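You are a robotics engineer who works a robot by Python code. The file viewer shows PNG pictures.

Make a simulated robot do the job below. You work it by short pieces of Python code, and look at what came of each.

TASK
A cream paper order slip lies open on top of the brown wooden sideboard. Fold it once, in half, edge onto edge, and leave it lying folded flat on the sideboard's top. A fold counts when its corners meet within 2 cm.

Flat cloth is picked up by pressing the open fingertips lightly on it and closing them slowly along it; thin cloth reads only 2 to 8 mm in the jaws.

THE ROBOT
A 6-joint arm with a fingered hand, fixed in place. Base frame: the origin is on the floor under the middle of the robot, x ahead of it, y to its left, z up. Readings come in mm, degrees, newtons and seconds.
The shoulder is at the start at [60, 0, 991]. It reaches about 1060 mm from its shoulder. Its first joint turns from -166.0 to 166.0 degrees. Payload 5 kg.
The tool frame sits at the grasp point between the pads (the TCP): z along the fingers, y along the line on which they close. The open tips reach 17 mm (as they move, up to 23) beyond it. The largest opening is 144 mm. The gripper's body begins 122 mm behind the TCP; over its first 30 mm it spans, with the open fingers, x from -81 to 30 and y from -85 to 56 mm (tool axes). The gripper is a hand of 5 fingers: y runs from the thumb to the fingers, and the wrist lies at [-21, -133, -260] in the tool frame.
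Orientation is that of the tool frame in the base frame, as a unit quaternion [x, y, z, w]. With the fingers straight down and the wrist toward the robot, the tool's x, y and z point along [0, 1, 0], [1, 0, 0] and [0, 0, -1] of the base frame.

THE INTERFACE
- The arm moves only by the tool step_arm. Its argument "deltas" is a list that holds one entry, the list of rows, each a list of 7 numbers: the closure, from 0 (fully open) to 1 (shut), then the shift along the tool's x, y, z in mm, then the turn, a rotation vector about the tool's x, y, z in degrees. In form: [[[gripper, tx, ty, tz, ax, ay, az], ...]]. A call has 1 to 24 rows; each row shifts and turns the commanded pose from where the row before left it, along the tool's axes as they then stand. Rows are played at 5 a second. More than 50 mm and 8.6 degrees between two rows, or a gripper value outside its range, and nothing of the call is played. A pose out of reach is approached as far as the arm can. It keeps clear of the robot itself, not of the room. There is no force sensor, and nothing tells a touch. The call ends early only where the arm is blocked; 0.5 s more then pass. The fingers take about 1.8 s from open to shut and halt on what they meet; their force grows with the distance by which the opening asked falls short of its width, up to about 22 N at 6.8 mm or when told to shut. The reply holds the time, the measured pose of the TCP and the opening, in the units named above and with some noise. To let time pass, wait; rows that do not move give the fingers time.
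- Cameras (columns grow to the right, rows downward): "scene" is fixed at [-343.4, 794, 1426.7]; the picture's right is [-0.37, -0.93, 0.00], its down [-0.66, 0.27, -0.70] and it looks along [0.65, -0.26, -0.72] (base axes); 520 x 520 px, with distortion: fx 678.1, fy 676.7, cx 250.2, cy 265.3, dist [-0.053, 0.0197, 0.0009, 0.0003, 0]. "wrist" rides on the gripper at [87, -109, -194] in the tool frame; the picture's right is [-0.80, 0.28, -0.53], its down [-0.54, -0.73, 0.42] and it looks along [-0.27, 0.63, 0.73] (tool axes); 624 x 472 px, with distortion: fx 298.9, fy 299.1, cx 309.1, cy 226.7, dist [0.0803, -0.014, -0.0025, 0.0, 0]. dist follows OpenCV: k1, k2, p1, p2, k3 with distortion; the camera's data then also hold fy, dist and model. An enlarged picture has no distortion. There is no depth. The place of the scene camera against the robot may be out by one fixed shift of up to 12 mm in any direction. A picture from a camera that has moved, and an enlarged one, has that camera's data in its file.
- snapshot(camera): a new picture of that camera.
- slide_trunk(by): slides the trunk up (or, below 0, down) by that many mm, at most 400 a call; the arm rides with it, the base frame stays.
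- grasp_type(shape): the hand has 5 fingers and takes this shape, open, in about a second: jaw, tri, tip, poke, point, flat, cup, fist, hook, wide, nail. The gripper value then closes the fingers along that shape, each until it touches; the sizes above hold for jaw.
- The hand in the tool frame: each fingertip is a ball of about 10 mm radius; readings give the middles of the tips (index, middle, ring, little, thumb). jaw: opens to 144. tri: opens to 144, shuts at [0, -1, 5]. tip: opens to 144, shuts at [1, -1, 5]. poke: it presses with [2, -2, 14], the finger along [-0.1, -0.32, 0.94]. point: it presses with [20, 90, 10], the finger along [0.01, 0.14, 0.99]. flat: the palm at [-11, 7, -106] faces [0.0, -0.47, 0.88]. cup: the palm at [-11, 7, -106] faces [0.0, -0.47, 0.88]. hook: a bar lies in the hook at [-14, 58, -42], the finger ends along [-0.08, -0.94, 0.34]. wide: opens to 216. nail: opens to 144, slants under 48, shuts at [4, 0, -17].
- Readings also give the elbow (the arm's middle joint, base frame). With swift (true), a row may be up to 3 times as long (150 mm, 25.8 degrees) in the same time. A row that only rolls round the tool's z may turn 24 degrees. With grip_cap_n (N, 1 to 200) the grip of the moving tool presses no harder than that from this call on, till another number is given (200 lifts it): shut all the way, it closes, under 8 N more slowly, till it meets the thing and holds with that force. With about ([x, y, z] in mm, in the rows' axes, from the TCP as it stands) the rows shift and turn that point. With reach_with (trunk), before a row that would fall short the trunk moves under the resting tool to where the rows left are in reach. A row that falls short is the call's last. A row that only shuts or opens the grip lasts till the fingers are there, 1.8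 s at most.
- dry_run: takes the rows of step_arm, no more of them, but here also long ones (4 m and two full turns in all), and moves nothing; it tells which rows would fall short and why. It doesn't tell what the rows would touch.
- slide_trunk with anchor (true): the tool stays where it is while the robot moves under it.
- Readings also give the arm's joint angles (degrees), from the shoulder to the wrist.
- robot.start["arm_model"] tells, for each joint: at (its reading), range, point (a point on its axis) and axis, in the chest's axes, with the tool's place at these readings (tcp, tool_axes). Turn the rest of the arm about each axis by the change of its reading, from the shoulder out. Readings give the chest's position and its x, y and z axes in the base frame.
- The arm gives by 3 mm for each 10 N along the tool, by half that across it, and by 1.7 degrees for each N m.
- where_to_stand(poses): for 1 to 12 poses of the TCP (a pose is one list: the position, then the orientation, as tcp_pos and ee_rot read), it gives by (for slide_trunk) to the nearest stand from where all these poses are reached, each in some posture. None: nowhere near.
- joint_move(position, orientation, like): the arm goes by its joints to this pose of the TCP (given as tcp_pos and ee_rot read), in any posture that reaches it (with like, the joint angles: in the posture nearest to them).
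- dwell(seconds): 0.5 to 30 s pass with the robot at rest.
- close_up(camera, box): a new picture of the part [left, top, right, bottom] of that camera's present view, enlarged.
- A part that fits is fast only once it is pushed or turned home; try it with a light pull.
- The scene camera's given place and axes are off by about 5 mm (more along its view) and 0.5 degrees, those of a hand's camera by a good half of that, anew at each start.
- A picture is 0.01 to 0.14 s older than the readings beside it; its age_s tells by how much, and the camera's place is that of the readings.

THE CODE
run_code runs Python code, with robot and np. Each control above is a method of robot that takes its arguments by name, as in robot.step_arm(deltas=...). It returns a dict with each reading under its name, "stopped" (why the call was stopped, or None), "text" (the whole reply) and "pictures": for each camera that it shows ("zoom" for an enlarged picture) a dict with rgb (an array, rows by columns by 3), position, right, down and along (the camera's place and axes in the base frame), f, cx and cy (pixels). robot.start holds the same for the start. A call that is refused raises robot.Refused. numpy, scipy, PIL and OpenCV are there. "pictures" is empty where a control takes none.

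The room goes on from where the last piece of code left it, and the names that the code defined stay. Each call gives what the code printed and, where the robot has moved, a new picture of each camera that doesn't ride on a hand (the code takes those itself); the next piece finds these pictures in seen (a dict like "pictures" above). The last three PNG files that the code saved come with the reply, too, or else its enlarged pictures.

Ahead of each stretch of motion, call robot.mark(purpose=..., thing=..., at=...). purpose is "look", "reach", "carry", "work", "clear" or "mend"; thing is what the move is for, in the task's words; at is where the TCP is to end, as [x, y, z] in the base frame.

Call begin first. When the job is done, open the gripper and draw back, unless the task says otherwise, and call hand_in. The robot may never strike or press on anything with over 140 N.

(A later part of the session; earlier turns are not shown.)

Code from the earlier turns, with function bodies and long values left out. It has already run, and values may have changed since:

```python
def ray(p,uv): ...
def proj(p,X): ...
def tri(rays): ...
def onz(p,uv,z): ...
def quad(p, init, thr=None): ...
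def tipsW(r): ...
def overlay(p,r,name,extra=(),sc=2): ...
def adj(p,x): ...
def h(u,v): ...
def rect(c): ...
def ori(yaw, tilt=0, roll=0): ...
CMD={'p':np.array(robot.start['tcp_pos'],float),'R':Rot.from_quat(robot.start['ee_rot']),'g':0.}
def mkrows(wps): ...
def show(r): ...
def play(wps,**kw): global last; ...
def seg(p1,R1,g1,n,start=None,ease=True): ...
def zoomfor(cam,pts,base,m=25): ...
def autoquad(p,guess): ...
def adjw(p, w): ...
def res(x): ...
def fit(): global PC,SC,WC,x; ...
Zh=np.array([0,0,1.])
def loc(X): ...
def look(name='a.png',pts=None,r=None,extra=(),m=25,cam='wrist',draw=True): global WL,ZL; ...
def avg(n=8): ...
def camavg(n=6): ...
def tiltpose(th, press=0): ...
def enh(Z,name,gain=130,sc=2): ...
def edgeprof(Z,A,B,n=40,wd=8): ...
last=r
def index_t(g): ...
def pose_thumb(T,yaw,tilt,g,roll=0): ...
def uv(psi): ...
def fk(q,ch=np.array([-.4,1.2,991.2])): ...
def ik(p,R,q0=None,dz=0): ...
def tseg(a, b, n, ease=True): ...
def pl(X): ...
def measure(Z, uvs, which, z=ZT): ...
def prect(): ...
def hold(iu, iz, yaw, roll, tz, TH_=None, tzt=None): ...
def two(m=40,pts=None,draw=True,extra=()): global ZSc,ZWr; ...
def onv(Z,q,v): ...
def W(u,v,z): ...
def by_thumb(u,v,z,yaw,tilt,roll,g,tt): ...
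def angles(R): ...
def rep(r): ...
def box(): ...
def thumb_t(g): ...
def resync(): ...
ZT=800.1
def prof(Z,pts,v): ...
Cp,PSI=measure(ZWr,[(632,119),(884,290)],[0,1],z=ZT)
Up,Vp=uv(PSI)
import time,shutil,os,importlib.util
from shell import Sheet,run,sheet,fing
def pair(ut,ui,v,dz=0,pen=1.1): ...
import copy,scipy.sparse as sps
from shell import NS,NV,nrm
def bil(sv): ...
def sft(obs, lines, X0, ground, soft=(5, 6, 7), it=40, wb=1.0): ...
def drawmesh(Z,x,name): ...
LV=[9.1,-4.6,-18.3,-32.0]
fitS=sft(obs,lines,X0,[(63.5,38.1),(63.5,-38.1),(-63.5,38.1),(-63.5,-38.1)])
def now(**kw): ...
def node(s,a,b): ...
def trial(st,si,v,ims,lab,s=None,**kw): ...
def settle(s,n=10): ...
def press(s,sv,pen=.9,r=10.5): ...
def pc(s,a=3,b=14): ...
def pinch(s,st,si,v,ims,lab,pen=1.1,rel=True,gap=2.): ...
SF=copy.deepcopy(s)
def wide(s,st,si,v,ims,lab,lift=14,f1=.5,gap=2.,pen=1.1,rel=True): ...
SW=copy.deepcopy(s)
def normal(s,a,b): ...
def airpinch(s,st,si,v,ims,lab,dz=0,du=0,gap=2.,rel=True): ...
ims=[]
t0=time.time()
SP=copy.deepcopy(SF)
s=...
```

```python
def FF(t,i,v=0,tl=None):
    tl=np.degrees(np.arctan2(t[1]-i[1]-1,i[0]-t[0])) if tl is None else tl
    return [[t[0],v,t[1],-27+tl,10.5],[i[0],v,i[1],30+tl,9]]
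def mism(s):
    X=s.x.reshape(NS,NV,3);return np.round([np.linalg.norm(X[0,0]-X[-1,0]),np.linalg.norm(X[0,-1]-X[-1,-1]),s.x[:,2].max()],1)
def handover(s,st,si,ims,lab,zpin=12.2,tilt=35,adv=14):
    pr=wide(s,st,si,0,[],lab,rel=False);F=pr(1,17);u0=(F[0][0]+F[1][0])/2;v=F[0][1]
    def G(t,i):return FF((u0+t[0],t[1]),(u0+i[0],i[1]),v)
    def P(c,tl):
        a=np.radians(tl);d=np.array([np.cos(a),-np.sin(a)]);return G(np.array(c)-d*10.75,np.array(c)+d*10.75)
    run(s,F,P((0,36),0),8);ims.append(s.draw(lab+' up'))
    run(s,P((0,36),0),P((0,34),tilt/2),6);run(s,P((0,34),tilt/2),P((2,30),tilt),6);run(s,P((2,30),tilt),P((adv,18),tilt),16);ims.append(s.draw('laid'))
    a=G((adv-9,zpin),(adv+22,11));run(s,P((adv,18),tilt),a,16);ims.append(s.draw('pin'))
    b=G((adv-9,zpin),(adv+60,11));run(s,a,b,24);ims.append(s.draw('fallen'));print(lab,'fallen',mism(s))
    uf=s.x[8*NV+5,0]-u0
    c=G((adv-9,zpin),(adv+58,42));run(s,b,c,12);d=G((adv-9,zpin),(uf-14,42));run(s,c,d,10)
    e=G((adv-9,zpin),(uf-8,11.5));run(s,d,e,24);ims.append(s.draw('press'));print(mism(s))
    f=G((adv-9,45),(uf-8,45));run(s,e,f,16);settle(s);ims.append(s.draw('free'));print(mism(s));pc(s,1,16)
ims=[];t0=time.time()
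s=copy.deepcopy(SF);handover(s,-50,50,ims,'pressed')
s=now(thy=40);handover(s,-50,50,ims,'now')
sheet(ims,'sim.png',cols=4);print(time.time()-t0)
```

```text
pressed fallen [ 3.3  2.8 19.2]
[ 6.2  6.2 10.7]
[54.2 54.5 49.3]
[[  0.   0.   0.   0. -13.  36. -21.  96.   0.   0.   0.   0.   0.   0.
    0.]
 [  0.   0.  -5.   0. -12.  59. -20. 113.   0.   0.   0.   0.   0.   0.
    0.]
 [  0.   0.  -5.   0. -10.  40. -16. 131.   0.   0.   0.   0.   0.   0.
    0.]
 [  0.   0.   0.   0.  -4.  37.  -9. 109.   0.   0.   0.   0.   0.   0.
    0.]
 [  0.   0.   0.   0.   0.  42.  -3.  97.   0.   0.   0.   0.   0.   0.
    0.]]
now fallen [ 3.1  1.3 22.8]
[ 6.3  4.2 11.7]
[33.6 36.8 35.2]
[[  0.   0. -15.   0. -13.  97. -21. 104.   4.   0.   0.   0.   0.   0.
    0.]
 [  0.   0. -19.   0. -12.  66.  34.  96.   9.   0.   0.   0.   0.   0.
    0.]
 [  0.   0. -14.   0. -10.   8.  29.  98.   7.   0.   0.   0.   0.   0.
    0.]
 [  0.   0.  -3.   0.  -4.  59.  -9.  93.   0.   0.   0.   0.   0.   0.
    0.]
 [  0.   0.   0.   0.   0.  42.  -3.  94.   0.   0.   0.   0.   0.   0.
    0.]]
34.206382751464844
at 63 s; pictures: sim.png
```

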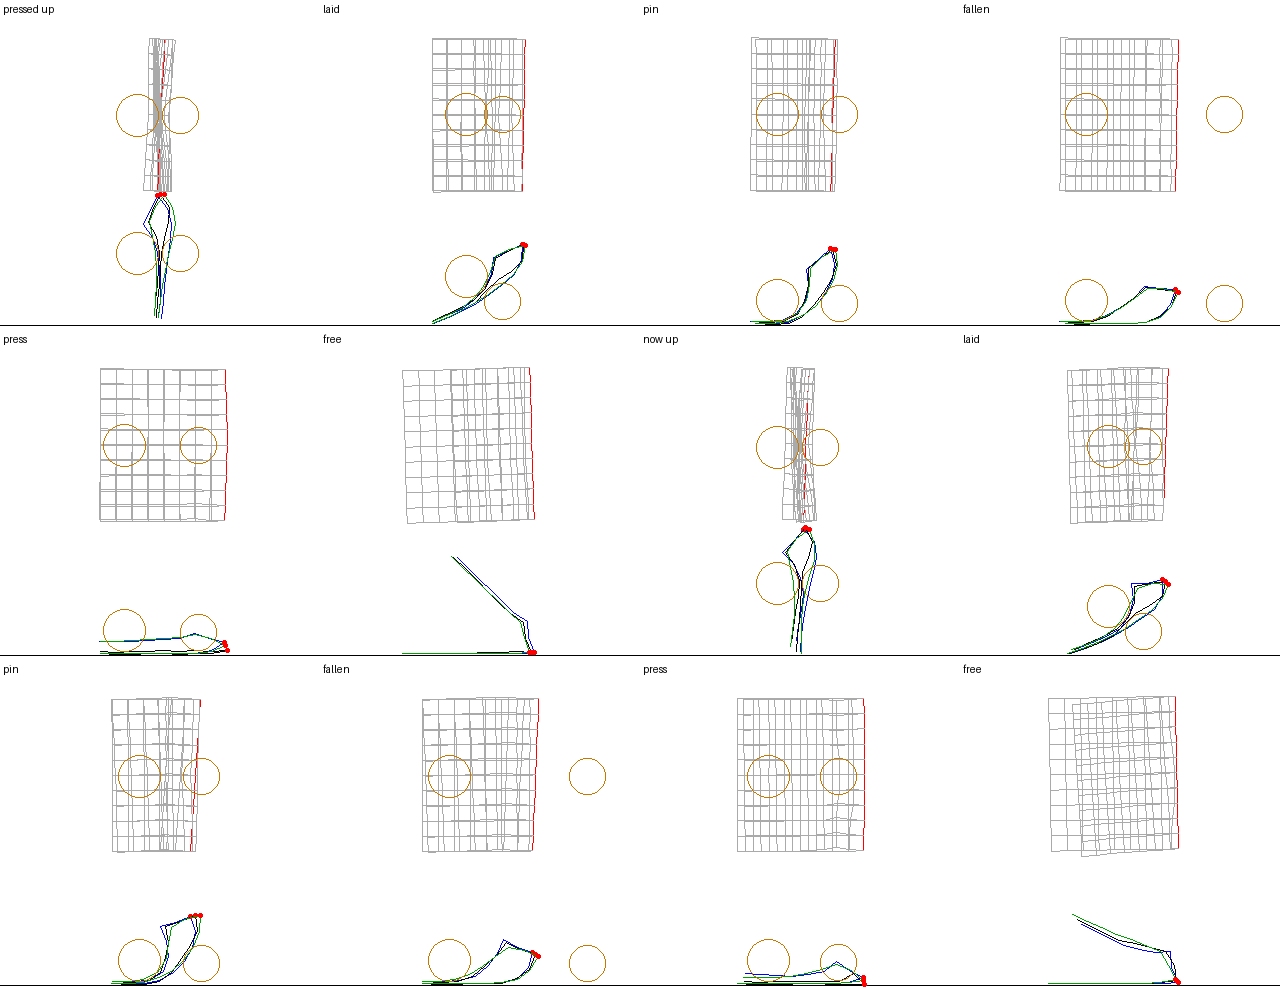

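```python
A=(bil([(-49,1)])@fitS.x)[0];B=(bil([(53,1)])@fitS.x)[0];d=B-A;HY=np.degrees(np.arctan2(d[1],d[0]));span=np.linalg.norm(d[:2]);print(A,B,HY,span)
GW=round((160.5-span)/138,3);M=(A+B)/2;M[2]=799
resync();print(angles(CMD['R']),GW)
Rg=ori(HY,.6,0)
robot.mark(purpose='reach',thing='cream paper order slip',at=list((M+Zh*18).round()))
w=seg(M+Zh*30,Rg,GW,3)+[(M+Zh*z,Rg,GW) for z in(26,21,17,14,13,13)]
r=play(w);rep(r)
two(m=25,pts=prect(),extra=prect())
```

```text
[ 87.46 694.3  804.52] [176.47 722.78 800.7 ] 17.742236729181442 93.45212671046097
[16.01 -0.3  -0.21] 0.486
t 65.5 tcp [131.9, 711.1, 817.3] err [-0.07  2.56  5.3 ] [-0.61  0.57  0.33] gap 72.2 g 0.486 stopped None
   index [-0.2, 46.6, 4.9] thumb [0.3, -48.0, 4.0] | world [176.41 724.9  812.4 ] [ 86.   697.07 813.3 ]
index [53.8   1.94 13.4 ] thumb [-40.75  -1.2   14.3 ] middle [-12.1, -5.9, -67.4] [-94.2, 41.5, 0.0, 75.5, -61.7, 71.0, 77.9]
at 65 s; pictures: scene, a.png, b.png
```

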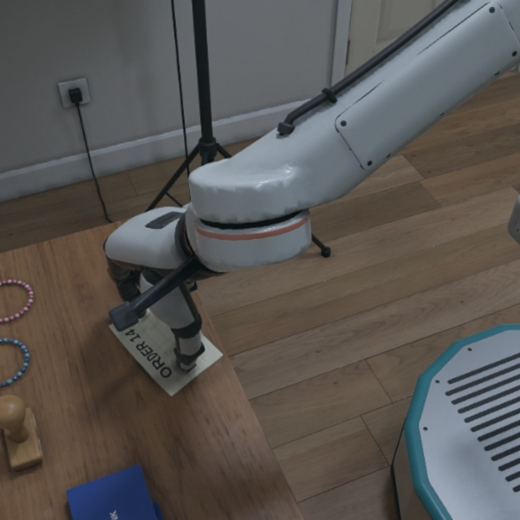

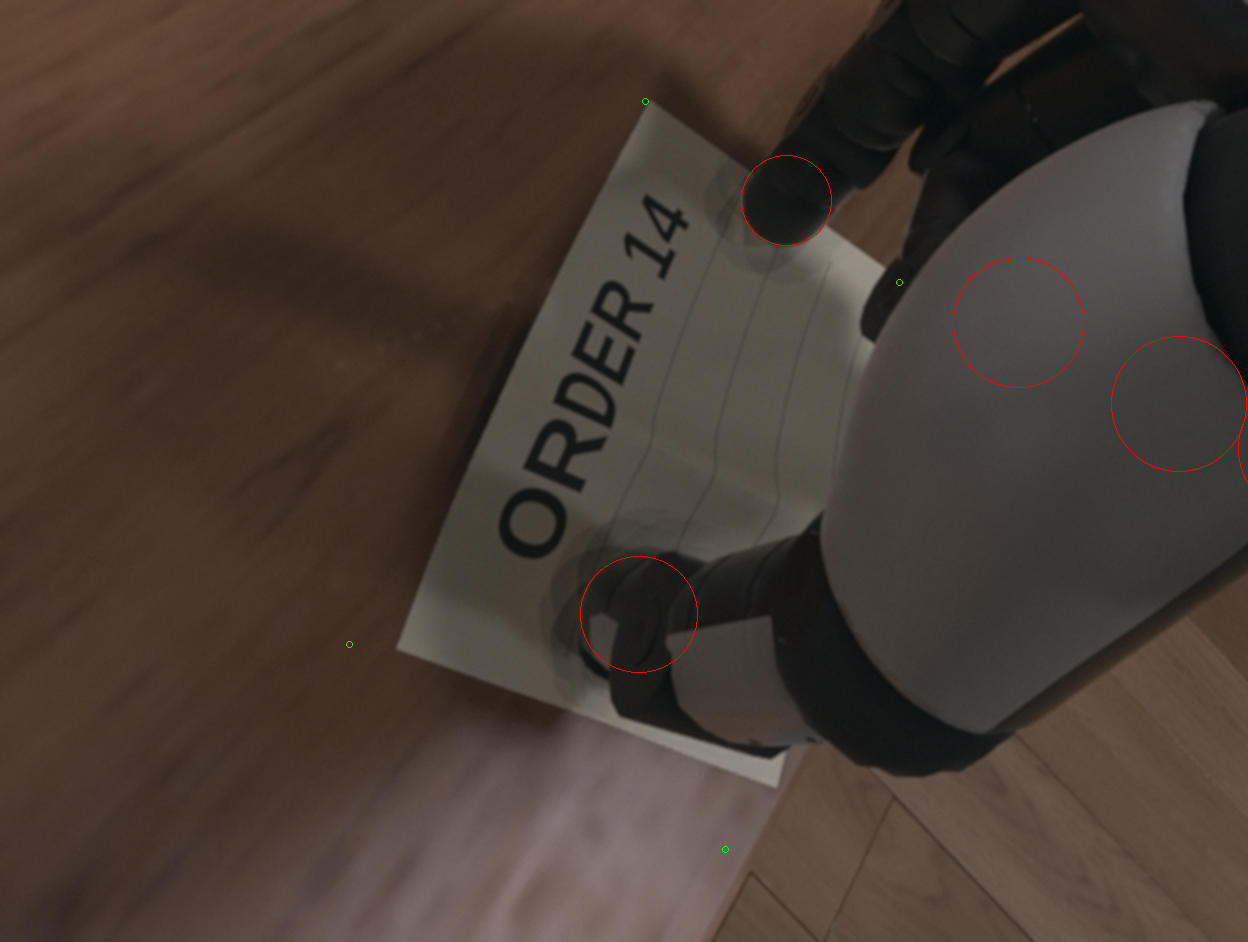

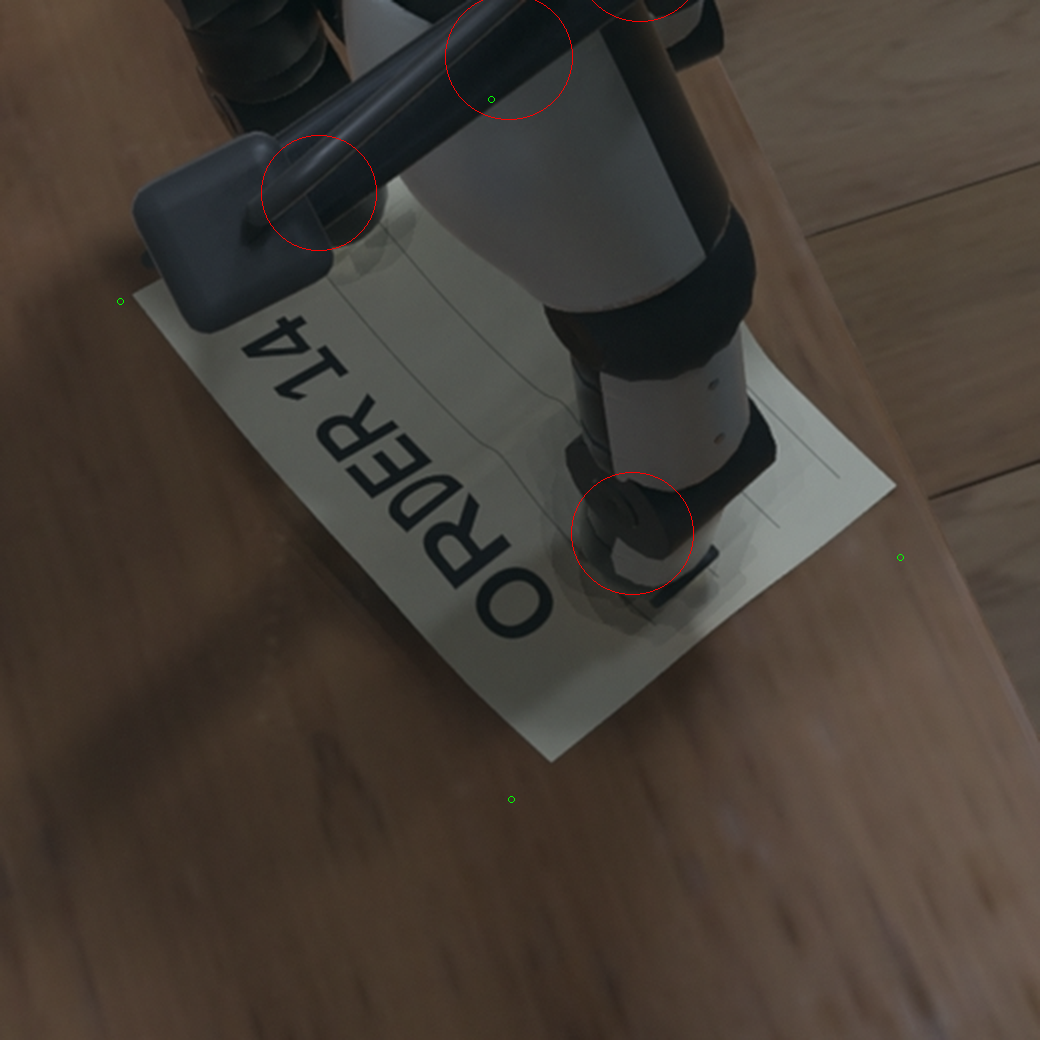

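```python
def tabs(Z,i0,i1,t0,t1,r=None):
    T=tipsW(r or last)
    for nm,c,e,tp in[('index',i0,i1,T[0]),('thumb',t0,t1,T[4])]:
        c=onz(Z,h(*c),ZT);e=onz(Z,h(*e),ZT);d=(e-c)[:2];d/=np.linalg.norm(d);q=(tp-c)[:2]
        print(nm,'v %.1f'%(38.1-q@d),'from edge %.1f'%abs(q[0]*d[1]-q[1]*d[0]),'edge angle %.1f'%np.degrees(np.arctan2(d@Up[:2],-d@Vp[:2])))
tabs(ZWr,(651,100),(885,267),(396,649),(777,788))
robot.mark(purpose='work',thing='cream paper order slip',at=list((M+Zh*18).round()))
w=[(CMD['p'],Rg,g) for g in(.545,.60,.60,.60)]
r=play(w);rep(r)
two(m=25,pts=prect(),extra=prect())
```

```text
index v 3.0 from edge 11.0 edge angle -0.0
thumb v 3.5 from edge 15.6 edge angle 7.7
t 68.2 tcp [131.2, 710.9, 817.7] err [-0.77  2.36  5.7 ] [-0.51  0.5  -0.24] gap 60.3 g 0.6 stopped None
   index [-1.1, 41.5, 5.7] thumb [0.0, -41.2, 4.4] | world [170.99 722.71 811.93] [ 91.99 698.22 813.36]
index [47.99  1.25 12.93] thumb [-34.66  -1.66  14.36] middle [-12.7, -4.5, -67.5] [-94.3, 41.6, 0.0, 75.2, -61.7, 71.0, 77.6]
at 68 s; pictures: scene, a.png, b.png
```

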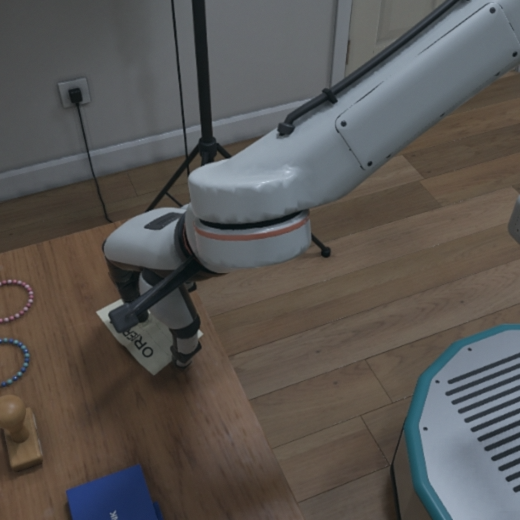

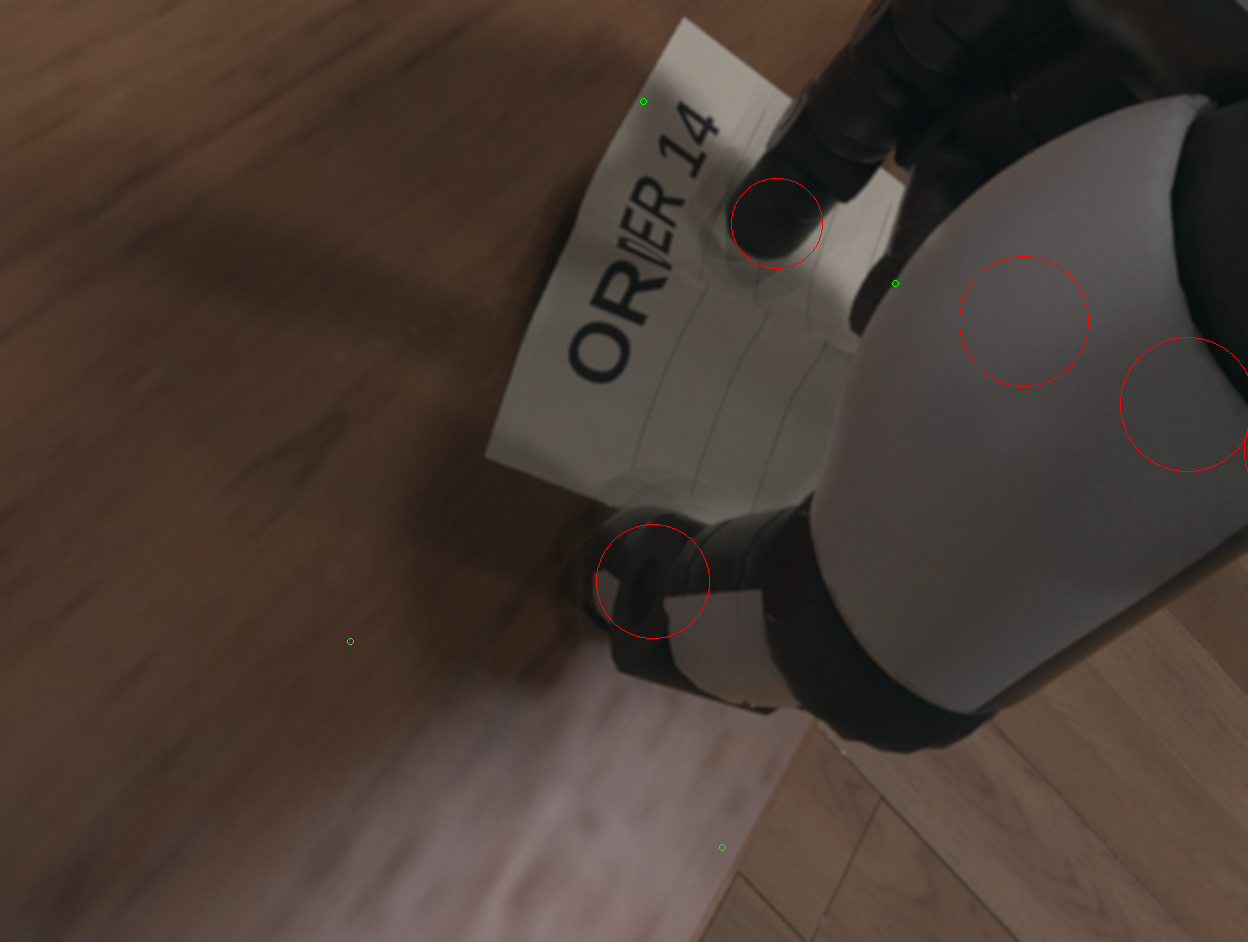

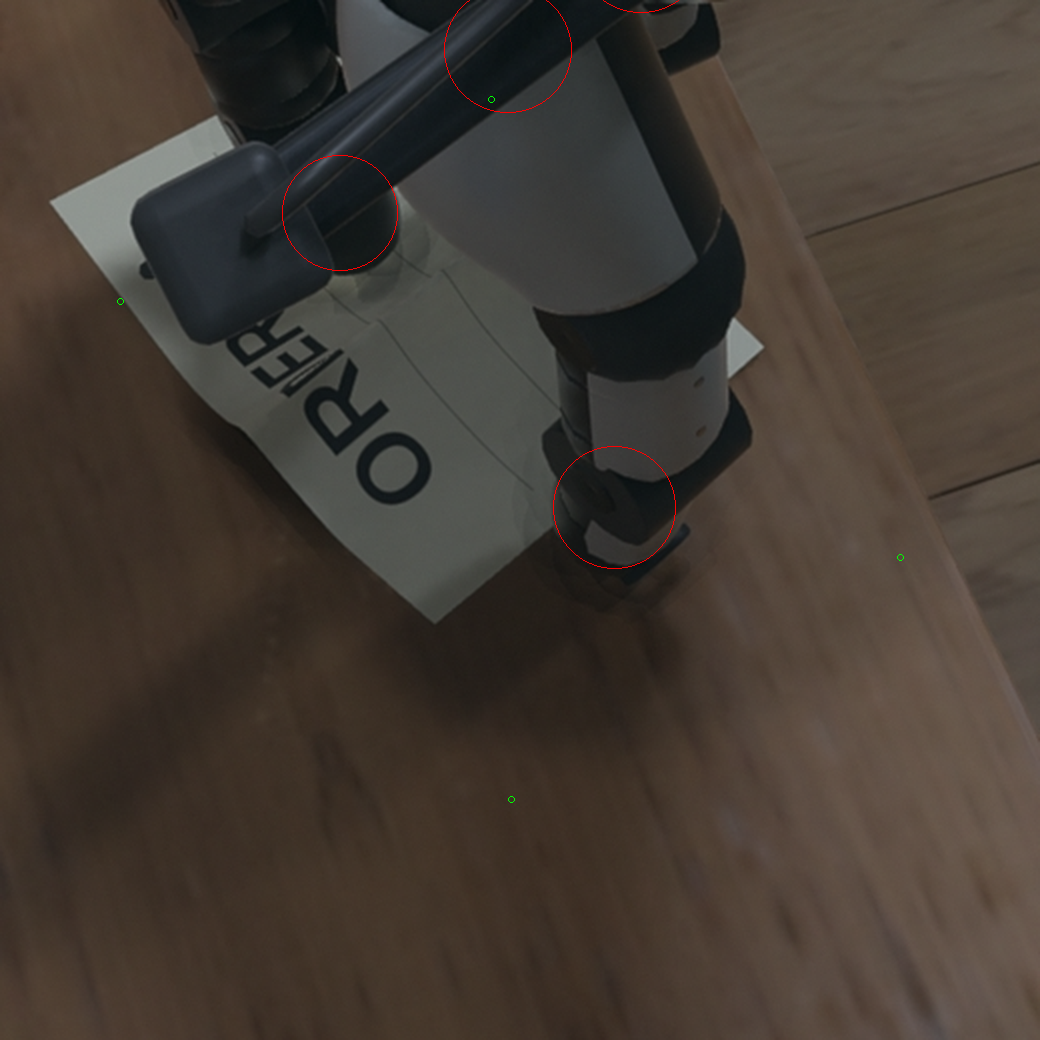

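```python
robot.mark(purpose='mend',thing='cream paper order slip',at=list((M+Up*26+Zh*46).round()))
p=CMD['p'];Rg0=ori(HY,0,0)
w=[(p+Zh*12,Rg,.60),(p+Zh*24+Up*2,Rg,.56)]+seg(M+Up*26+Zh*46,Rg0,.12,5,start=(p+Zh*24+Up*2,Rg,.56))
w+=[w[-1]]
r=play(w);rep(r)
bx=prect()+Up*28
Za=look('a.png',pts=bx,m=12,draw=False);enh(Za,'a.png',150)
Zb=look('b.png',pts=bx,m=6,cam='scene',draw=False);enh(Zb,'b.png',160)
```

```text
t 70.1 tcp [156.5, 717.0, 845.8] err [-0.56  1.64  0.8 ] [-0.02  0.16 -0.08] gap 129.6 g 0.12 stopped None
   index [-1.0, 74.0, 5.9] thumb [-0.6, -74.3, 3.9] | world [227.25 738.71 839.93] [ 85.95 693.7  841.87]
index [106.48   1.93  40.93] thumb [-41.68  -4.43  42.87] middle [-12.7, -4.5, -67.5] [-92.0, 40.7, 0.0, 72.5, -61.3, 73.0, 72.4]
at 70 s; pictures: scene, a.png, b.png
```

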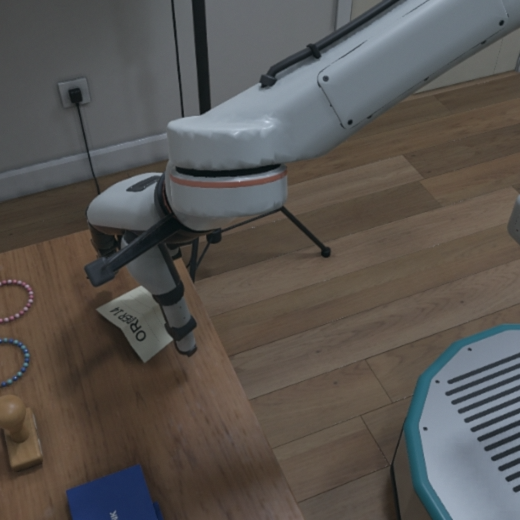

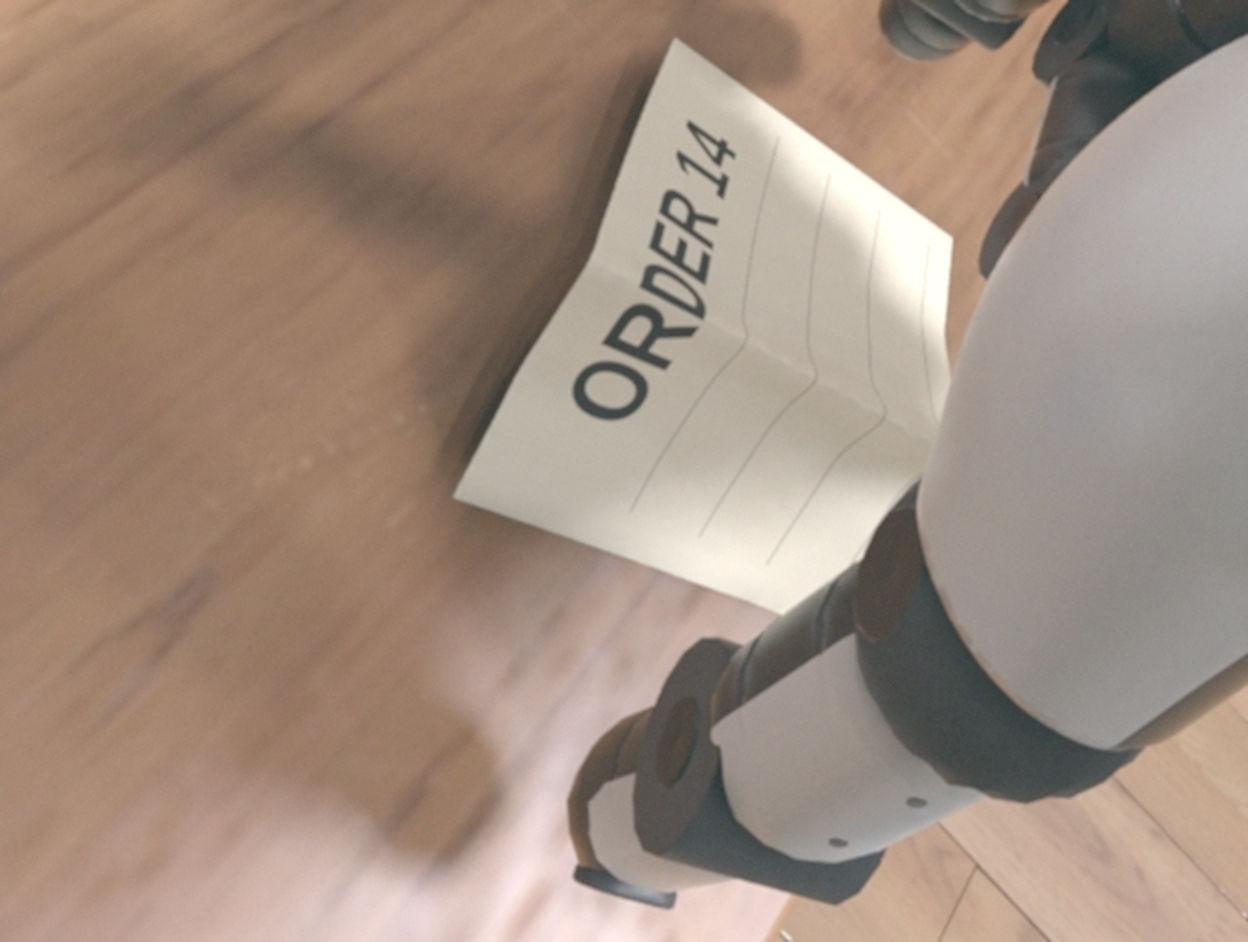

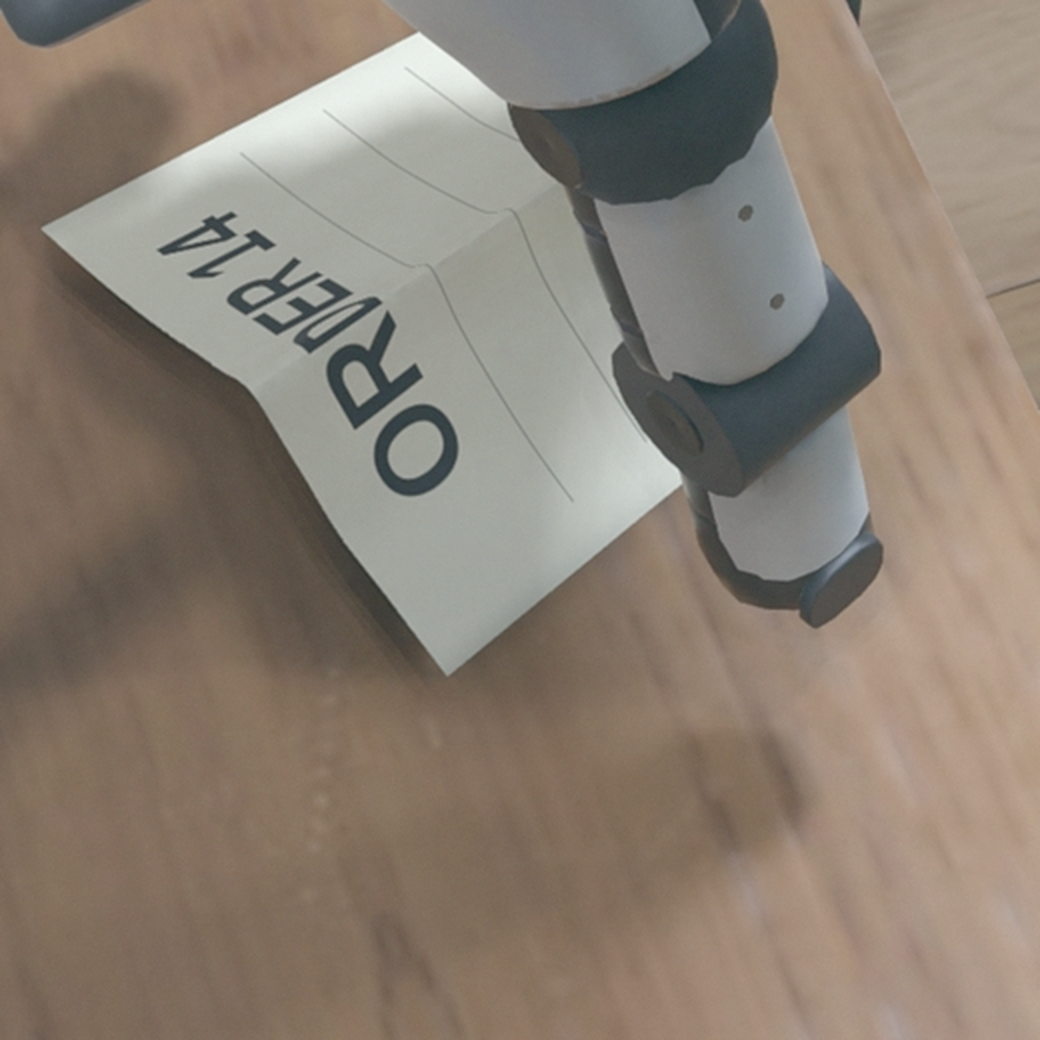

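```python
Za['w']=1;Zb['w']=.12
obs=[(Za,(674,37),(63.5,38.1)),(Za,(952,238),(63.5,-38.1)),(Za,(453,497),(-63.5,38.1)),
 (Za,(778,138),(56,LV[0])),(Za,(829,174),(56,LV[1])),(Za,(879,210),(56,LV[2])),(Za,(929,245),(56,LV[3])),
 (Za,(631,514),(-56,LV[0])),(Za,(699,539),(-56,LV[1])),(Za,(766,566),(-56,LV[2])),
 (Za,(591,256),(-15.9,38.1)),(Za,(746,338),(-15.9,LV[0])),(Za,(816,377),(-15.9,LV[1])),(Za,(885,415),(-15.9,LV[2])),
 (Za,(603,337),(-28.8,29)),(Za,(664,370),(-28.8,17)),(Za,(698,329),(-17.8,17)),
 (Zb,(40,229),(63.5,38.1)),(Zb,(447,677),(-63.5,38.1)),(Zb,(573,501),(-56,LV[0])),(Zb,(240,152),(56,LV[0])),(Zb,(323,109),(56,LV[1])),(Zb,(404,67),(56,LV[2])),(Zb,(249,388),(-15.9,38.1)),(Zb,(430,266),(-15.9,LV[0])),(Zb,(512,210),(-15.9,LV[1]))]
lines=[(Za,q,LV[0]) for q in[(764,200),(751,262),(745,312),(714,375),(672,440)]]+[(Za,q,LV[1]) for q in[(817,235),(809,298),(808,350),(776,416),(735,475)]]+[(Za,q,LV[2]) for q in[(871,270),(869,335),(874,383),(838,455),(800,508)]]+[(Za,q,LV[3]) for q in[(923,300),(926,370),(934,412),(862,555)]]+[(Za,q,38.1) for q in[(642,115),(615,190),(557,305),(510,385)]]+[(Za,q,-38.1) for q in[(947,300),(949,365)]]
X0=fitS.x+Up*28
fitS=sft(obs,lines,X0,[(63.5,38.1),(63.5,-38.1),(-63.5,38.1),(-63.5,-38.1)])
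drawmesh(Za,fitS.x,'a.png')
def frame(x):
    global Cp,PSI,Up,Vp
    X=x.reshape(NS,NV,3);d=X[16,5]-X[0,5];PSI=np.degrees(np.arctan2(d[1],d[0]));Up,Vp=uv(PSI);Cp=X[8,5].copy();Cp[2]=799;print('frame',Cp,PSI)
frame(fitS.x)
L=np.array([pl(X) for X in fitS.x]).reshape(NS,NV,3)
for j in(0,5,10):print(j,(L[:,j,2]-1.1).round(0))
print('u',L[:,5,0].round(0),'v',L[:,5,1].round(0))
print(fitS.creases()[2:12].round(0));print(L[[0,0,16,16,8,8],[0,10,0,10,0,10]])
```

```text
rms 0.98
frame [164.89 719.17 799.  ] 17.88428616880747
0 [ 0.  7. 14. 20. 26. 33. 41. 35. 29. 25. 20. 16. 12.  8.  5.  3. -0.]
5 [-0.  5. 11. 16. 23. 30. 38. 32. 27. 23. 19. 15. 12.  8.  5.  2. -1.]
10 [ 0.  5.  9. 15. 21. 27. 34. 31. 27. 23. 19. 16. 12.  8.  5.  2. -0.]
u [-39. -33. -27. -22. -17. -14. -12.  -6.   0.   7.  14.  21.  28.  35.
  42.  49.  57.] v [-4. -3. -2. -1. -0.  0.  1.  0.  0. -0. -1. -1. -2. -2. -3. -3. -4.]
[[  5.   5.  -2.  -2.  -4.  -4.  -4.  -4.  -4.  -4.]
 [ -3.  -5.  -5.  -6.  -6.  -8.  -8.  -8.  -8.  -6.]
 [ -9.  -9.  -8.  -8.  -8.  -8.  -8.  -8.  -7.  -7.]
 [-33. -24. -24. -16. -16.  -7.  -7.  -1.  -1.  -5.]
 [141. 141. 132. 132. 123. 123. 103. 103.  93.  93.]
 [-10. -11. -11. -11. -11.  -9.  -9.  -3.  -3.  -0.]
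 [ -1.  -1.  -1.  -1.  -2.  -2.  -1.  -1.  -0.  -0.]
 [ -3.  -3.  -3.  -2.  -2.  -2.  -2.  -1.  -1.   1.]
 [ -2.  -2.  -2.  -2.  -2.  -2.  -2.  -2.  -1.  -1.]
 [ -1.  -2.  -2.  -1.  -1.  -1.  -1.  -1.  -1.  -1.]]
[[-33.51 -41.3    1.27]
 [-44.11  34.11   1.16]
 [ 54.63 -41.59   1.01]
 [ 59.27  34.48   0.82]
 [ -1.02 -38.02  30.53]
 [  2.18  38.02  28.07]]
at 70 s; pictures: a.png
```

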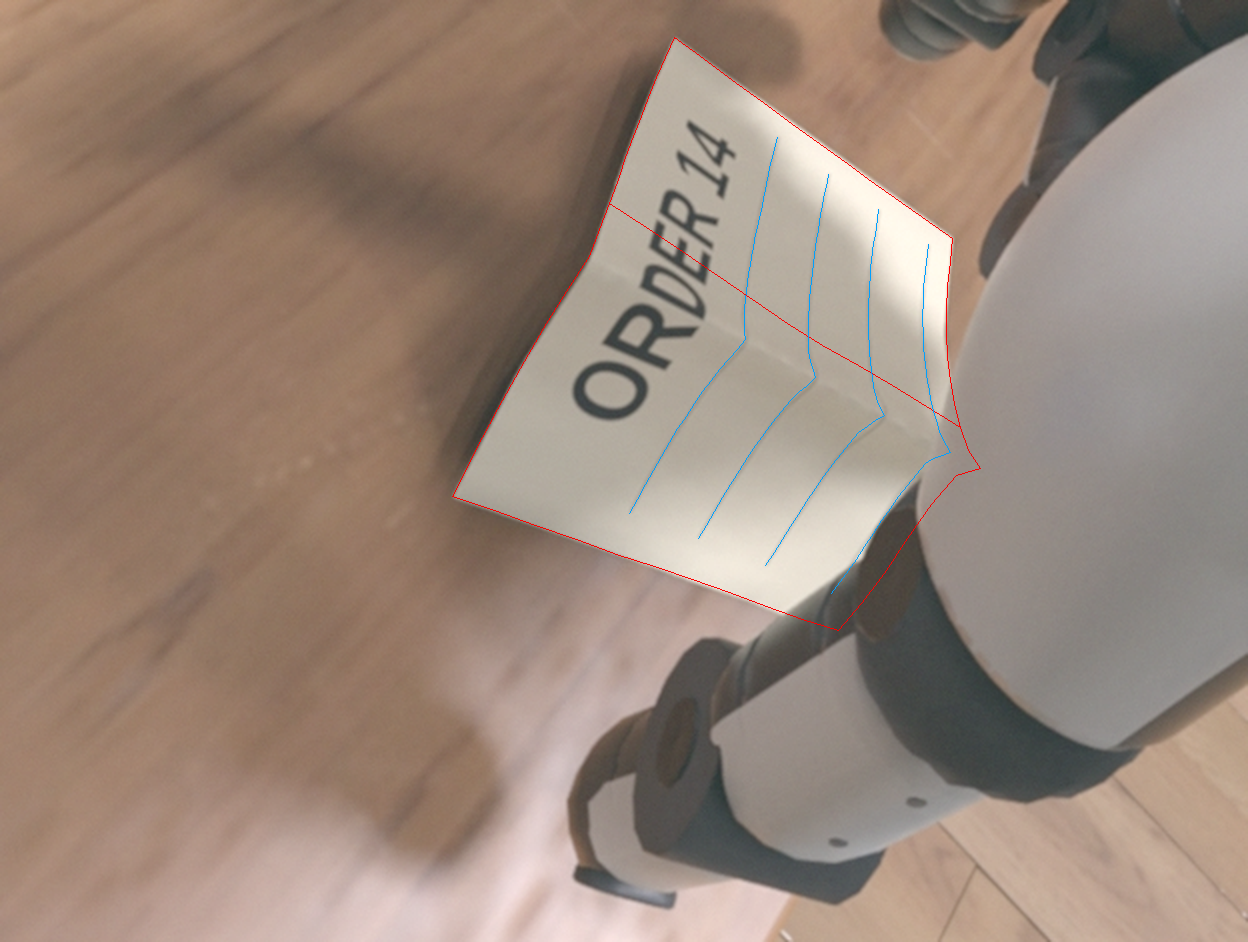

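```python
import inspect,os
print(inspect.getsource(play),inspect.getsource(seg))
two(40,draw=False)
S=robot.snapshot(camera='wrist')['pictures']['wrist']
from PIL import Image
Image.fromarray(S['rgb']).resize((1248,944)).save('c.png')
print({k:last[k] for k in last if k not in('pictures','text')})
```

```text
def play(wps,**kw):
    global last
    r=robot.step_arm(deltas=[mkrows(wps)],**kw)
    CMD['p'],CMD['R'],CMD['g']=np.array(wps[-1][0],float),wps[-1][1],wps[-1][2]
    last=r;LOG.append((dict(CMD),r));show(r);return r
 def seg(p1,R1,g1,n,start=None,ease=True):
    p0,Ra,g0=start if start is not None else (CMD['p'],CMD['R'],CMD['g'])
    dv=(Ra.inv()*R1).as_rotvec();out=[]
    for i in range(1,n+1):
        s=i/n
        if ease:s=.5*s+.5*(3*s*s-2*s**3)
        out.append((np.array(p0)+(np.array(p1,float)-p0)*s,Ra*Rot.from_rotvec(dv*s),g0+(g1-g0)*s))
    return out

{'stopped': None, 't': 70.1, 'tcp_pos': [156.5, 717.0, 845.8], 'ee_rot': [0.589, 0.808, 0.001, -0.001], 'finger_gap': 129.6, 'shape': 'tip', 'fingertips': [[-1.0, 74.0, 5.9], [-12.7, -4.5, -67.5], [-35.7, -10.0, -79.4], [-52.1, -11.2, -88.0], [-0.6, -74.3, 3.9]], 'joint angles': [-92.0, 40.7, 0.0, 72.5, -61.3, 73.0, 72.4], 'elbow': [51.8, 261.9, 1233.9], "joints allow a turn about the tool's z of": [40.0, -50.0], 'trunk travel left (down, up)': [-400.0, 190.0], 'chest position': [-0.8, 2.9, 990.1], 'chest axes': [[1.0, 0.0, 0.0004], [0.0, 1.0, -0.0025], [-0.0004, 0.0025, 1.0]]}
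at 70 s; pictures: a.png, b.png, c.png
```

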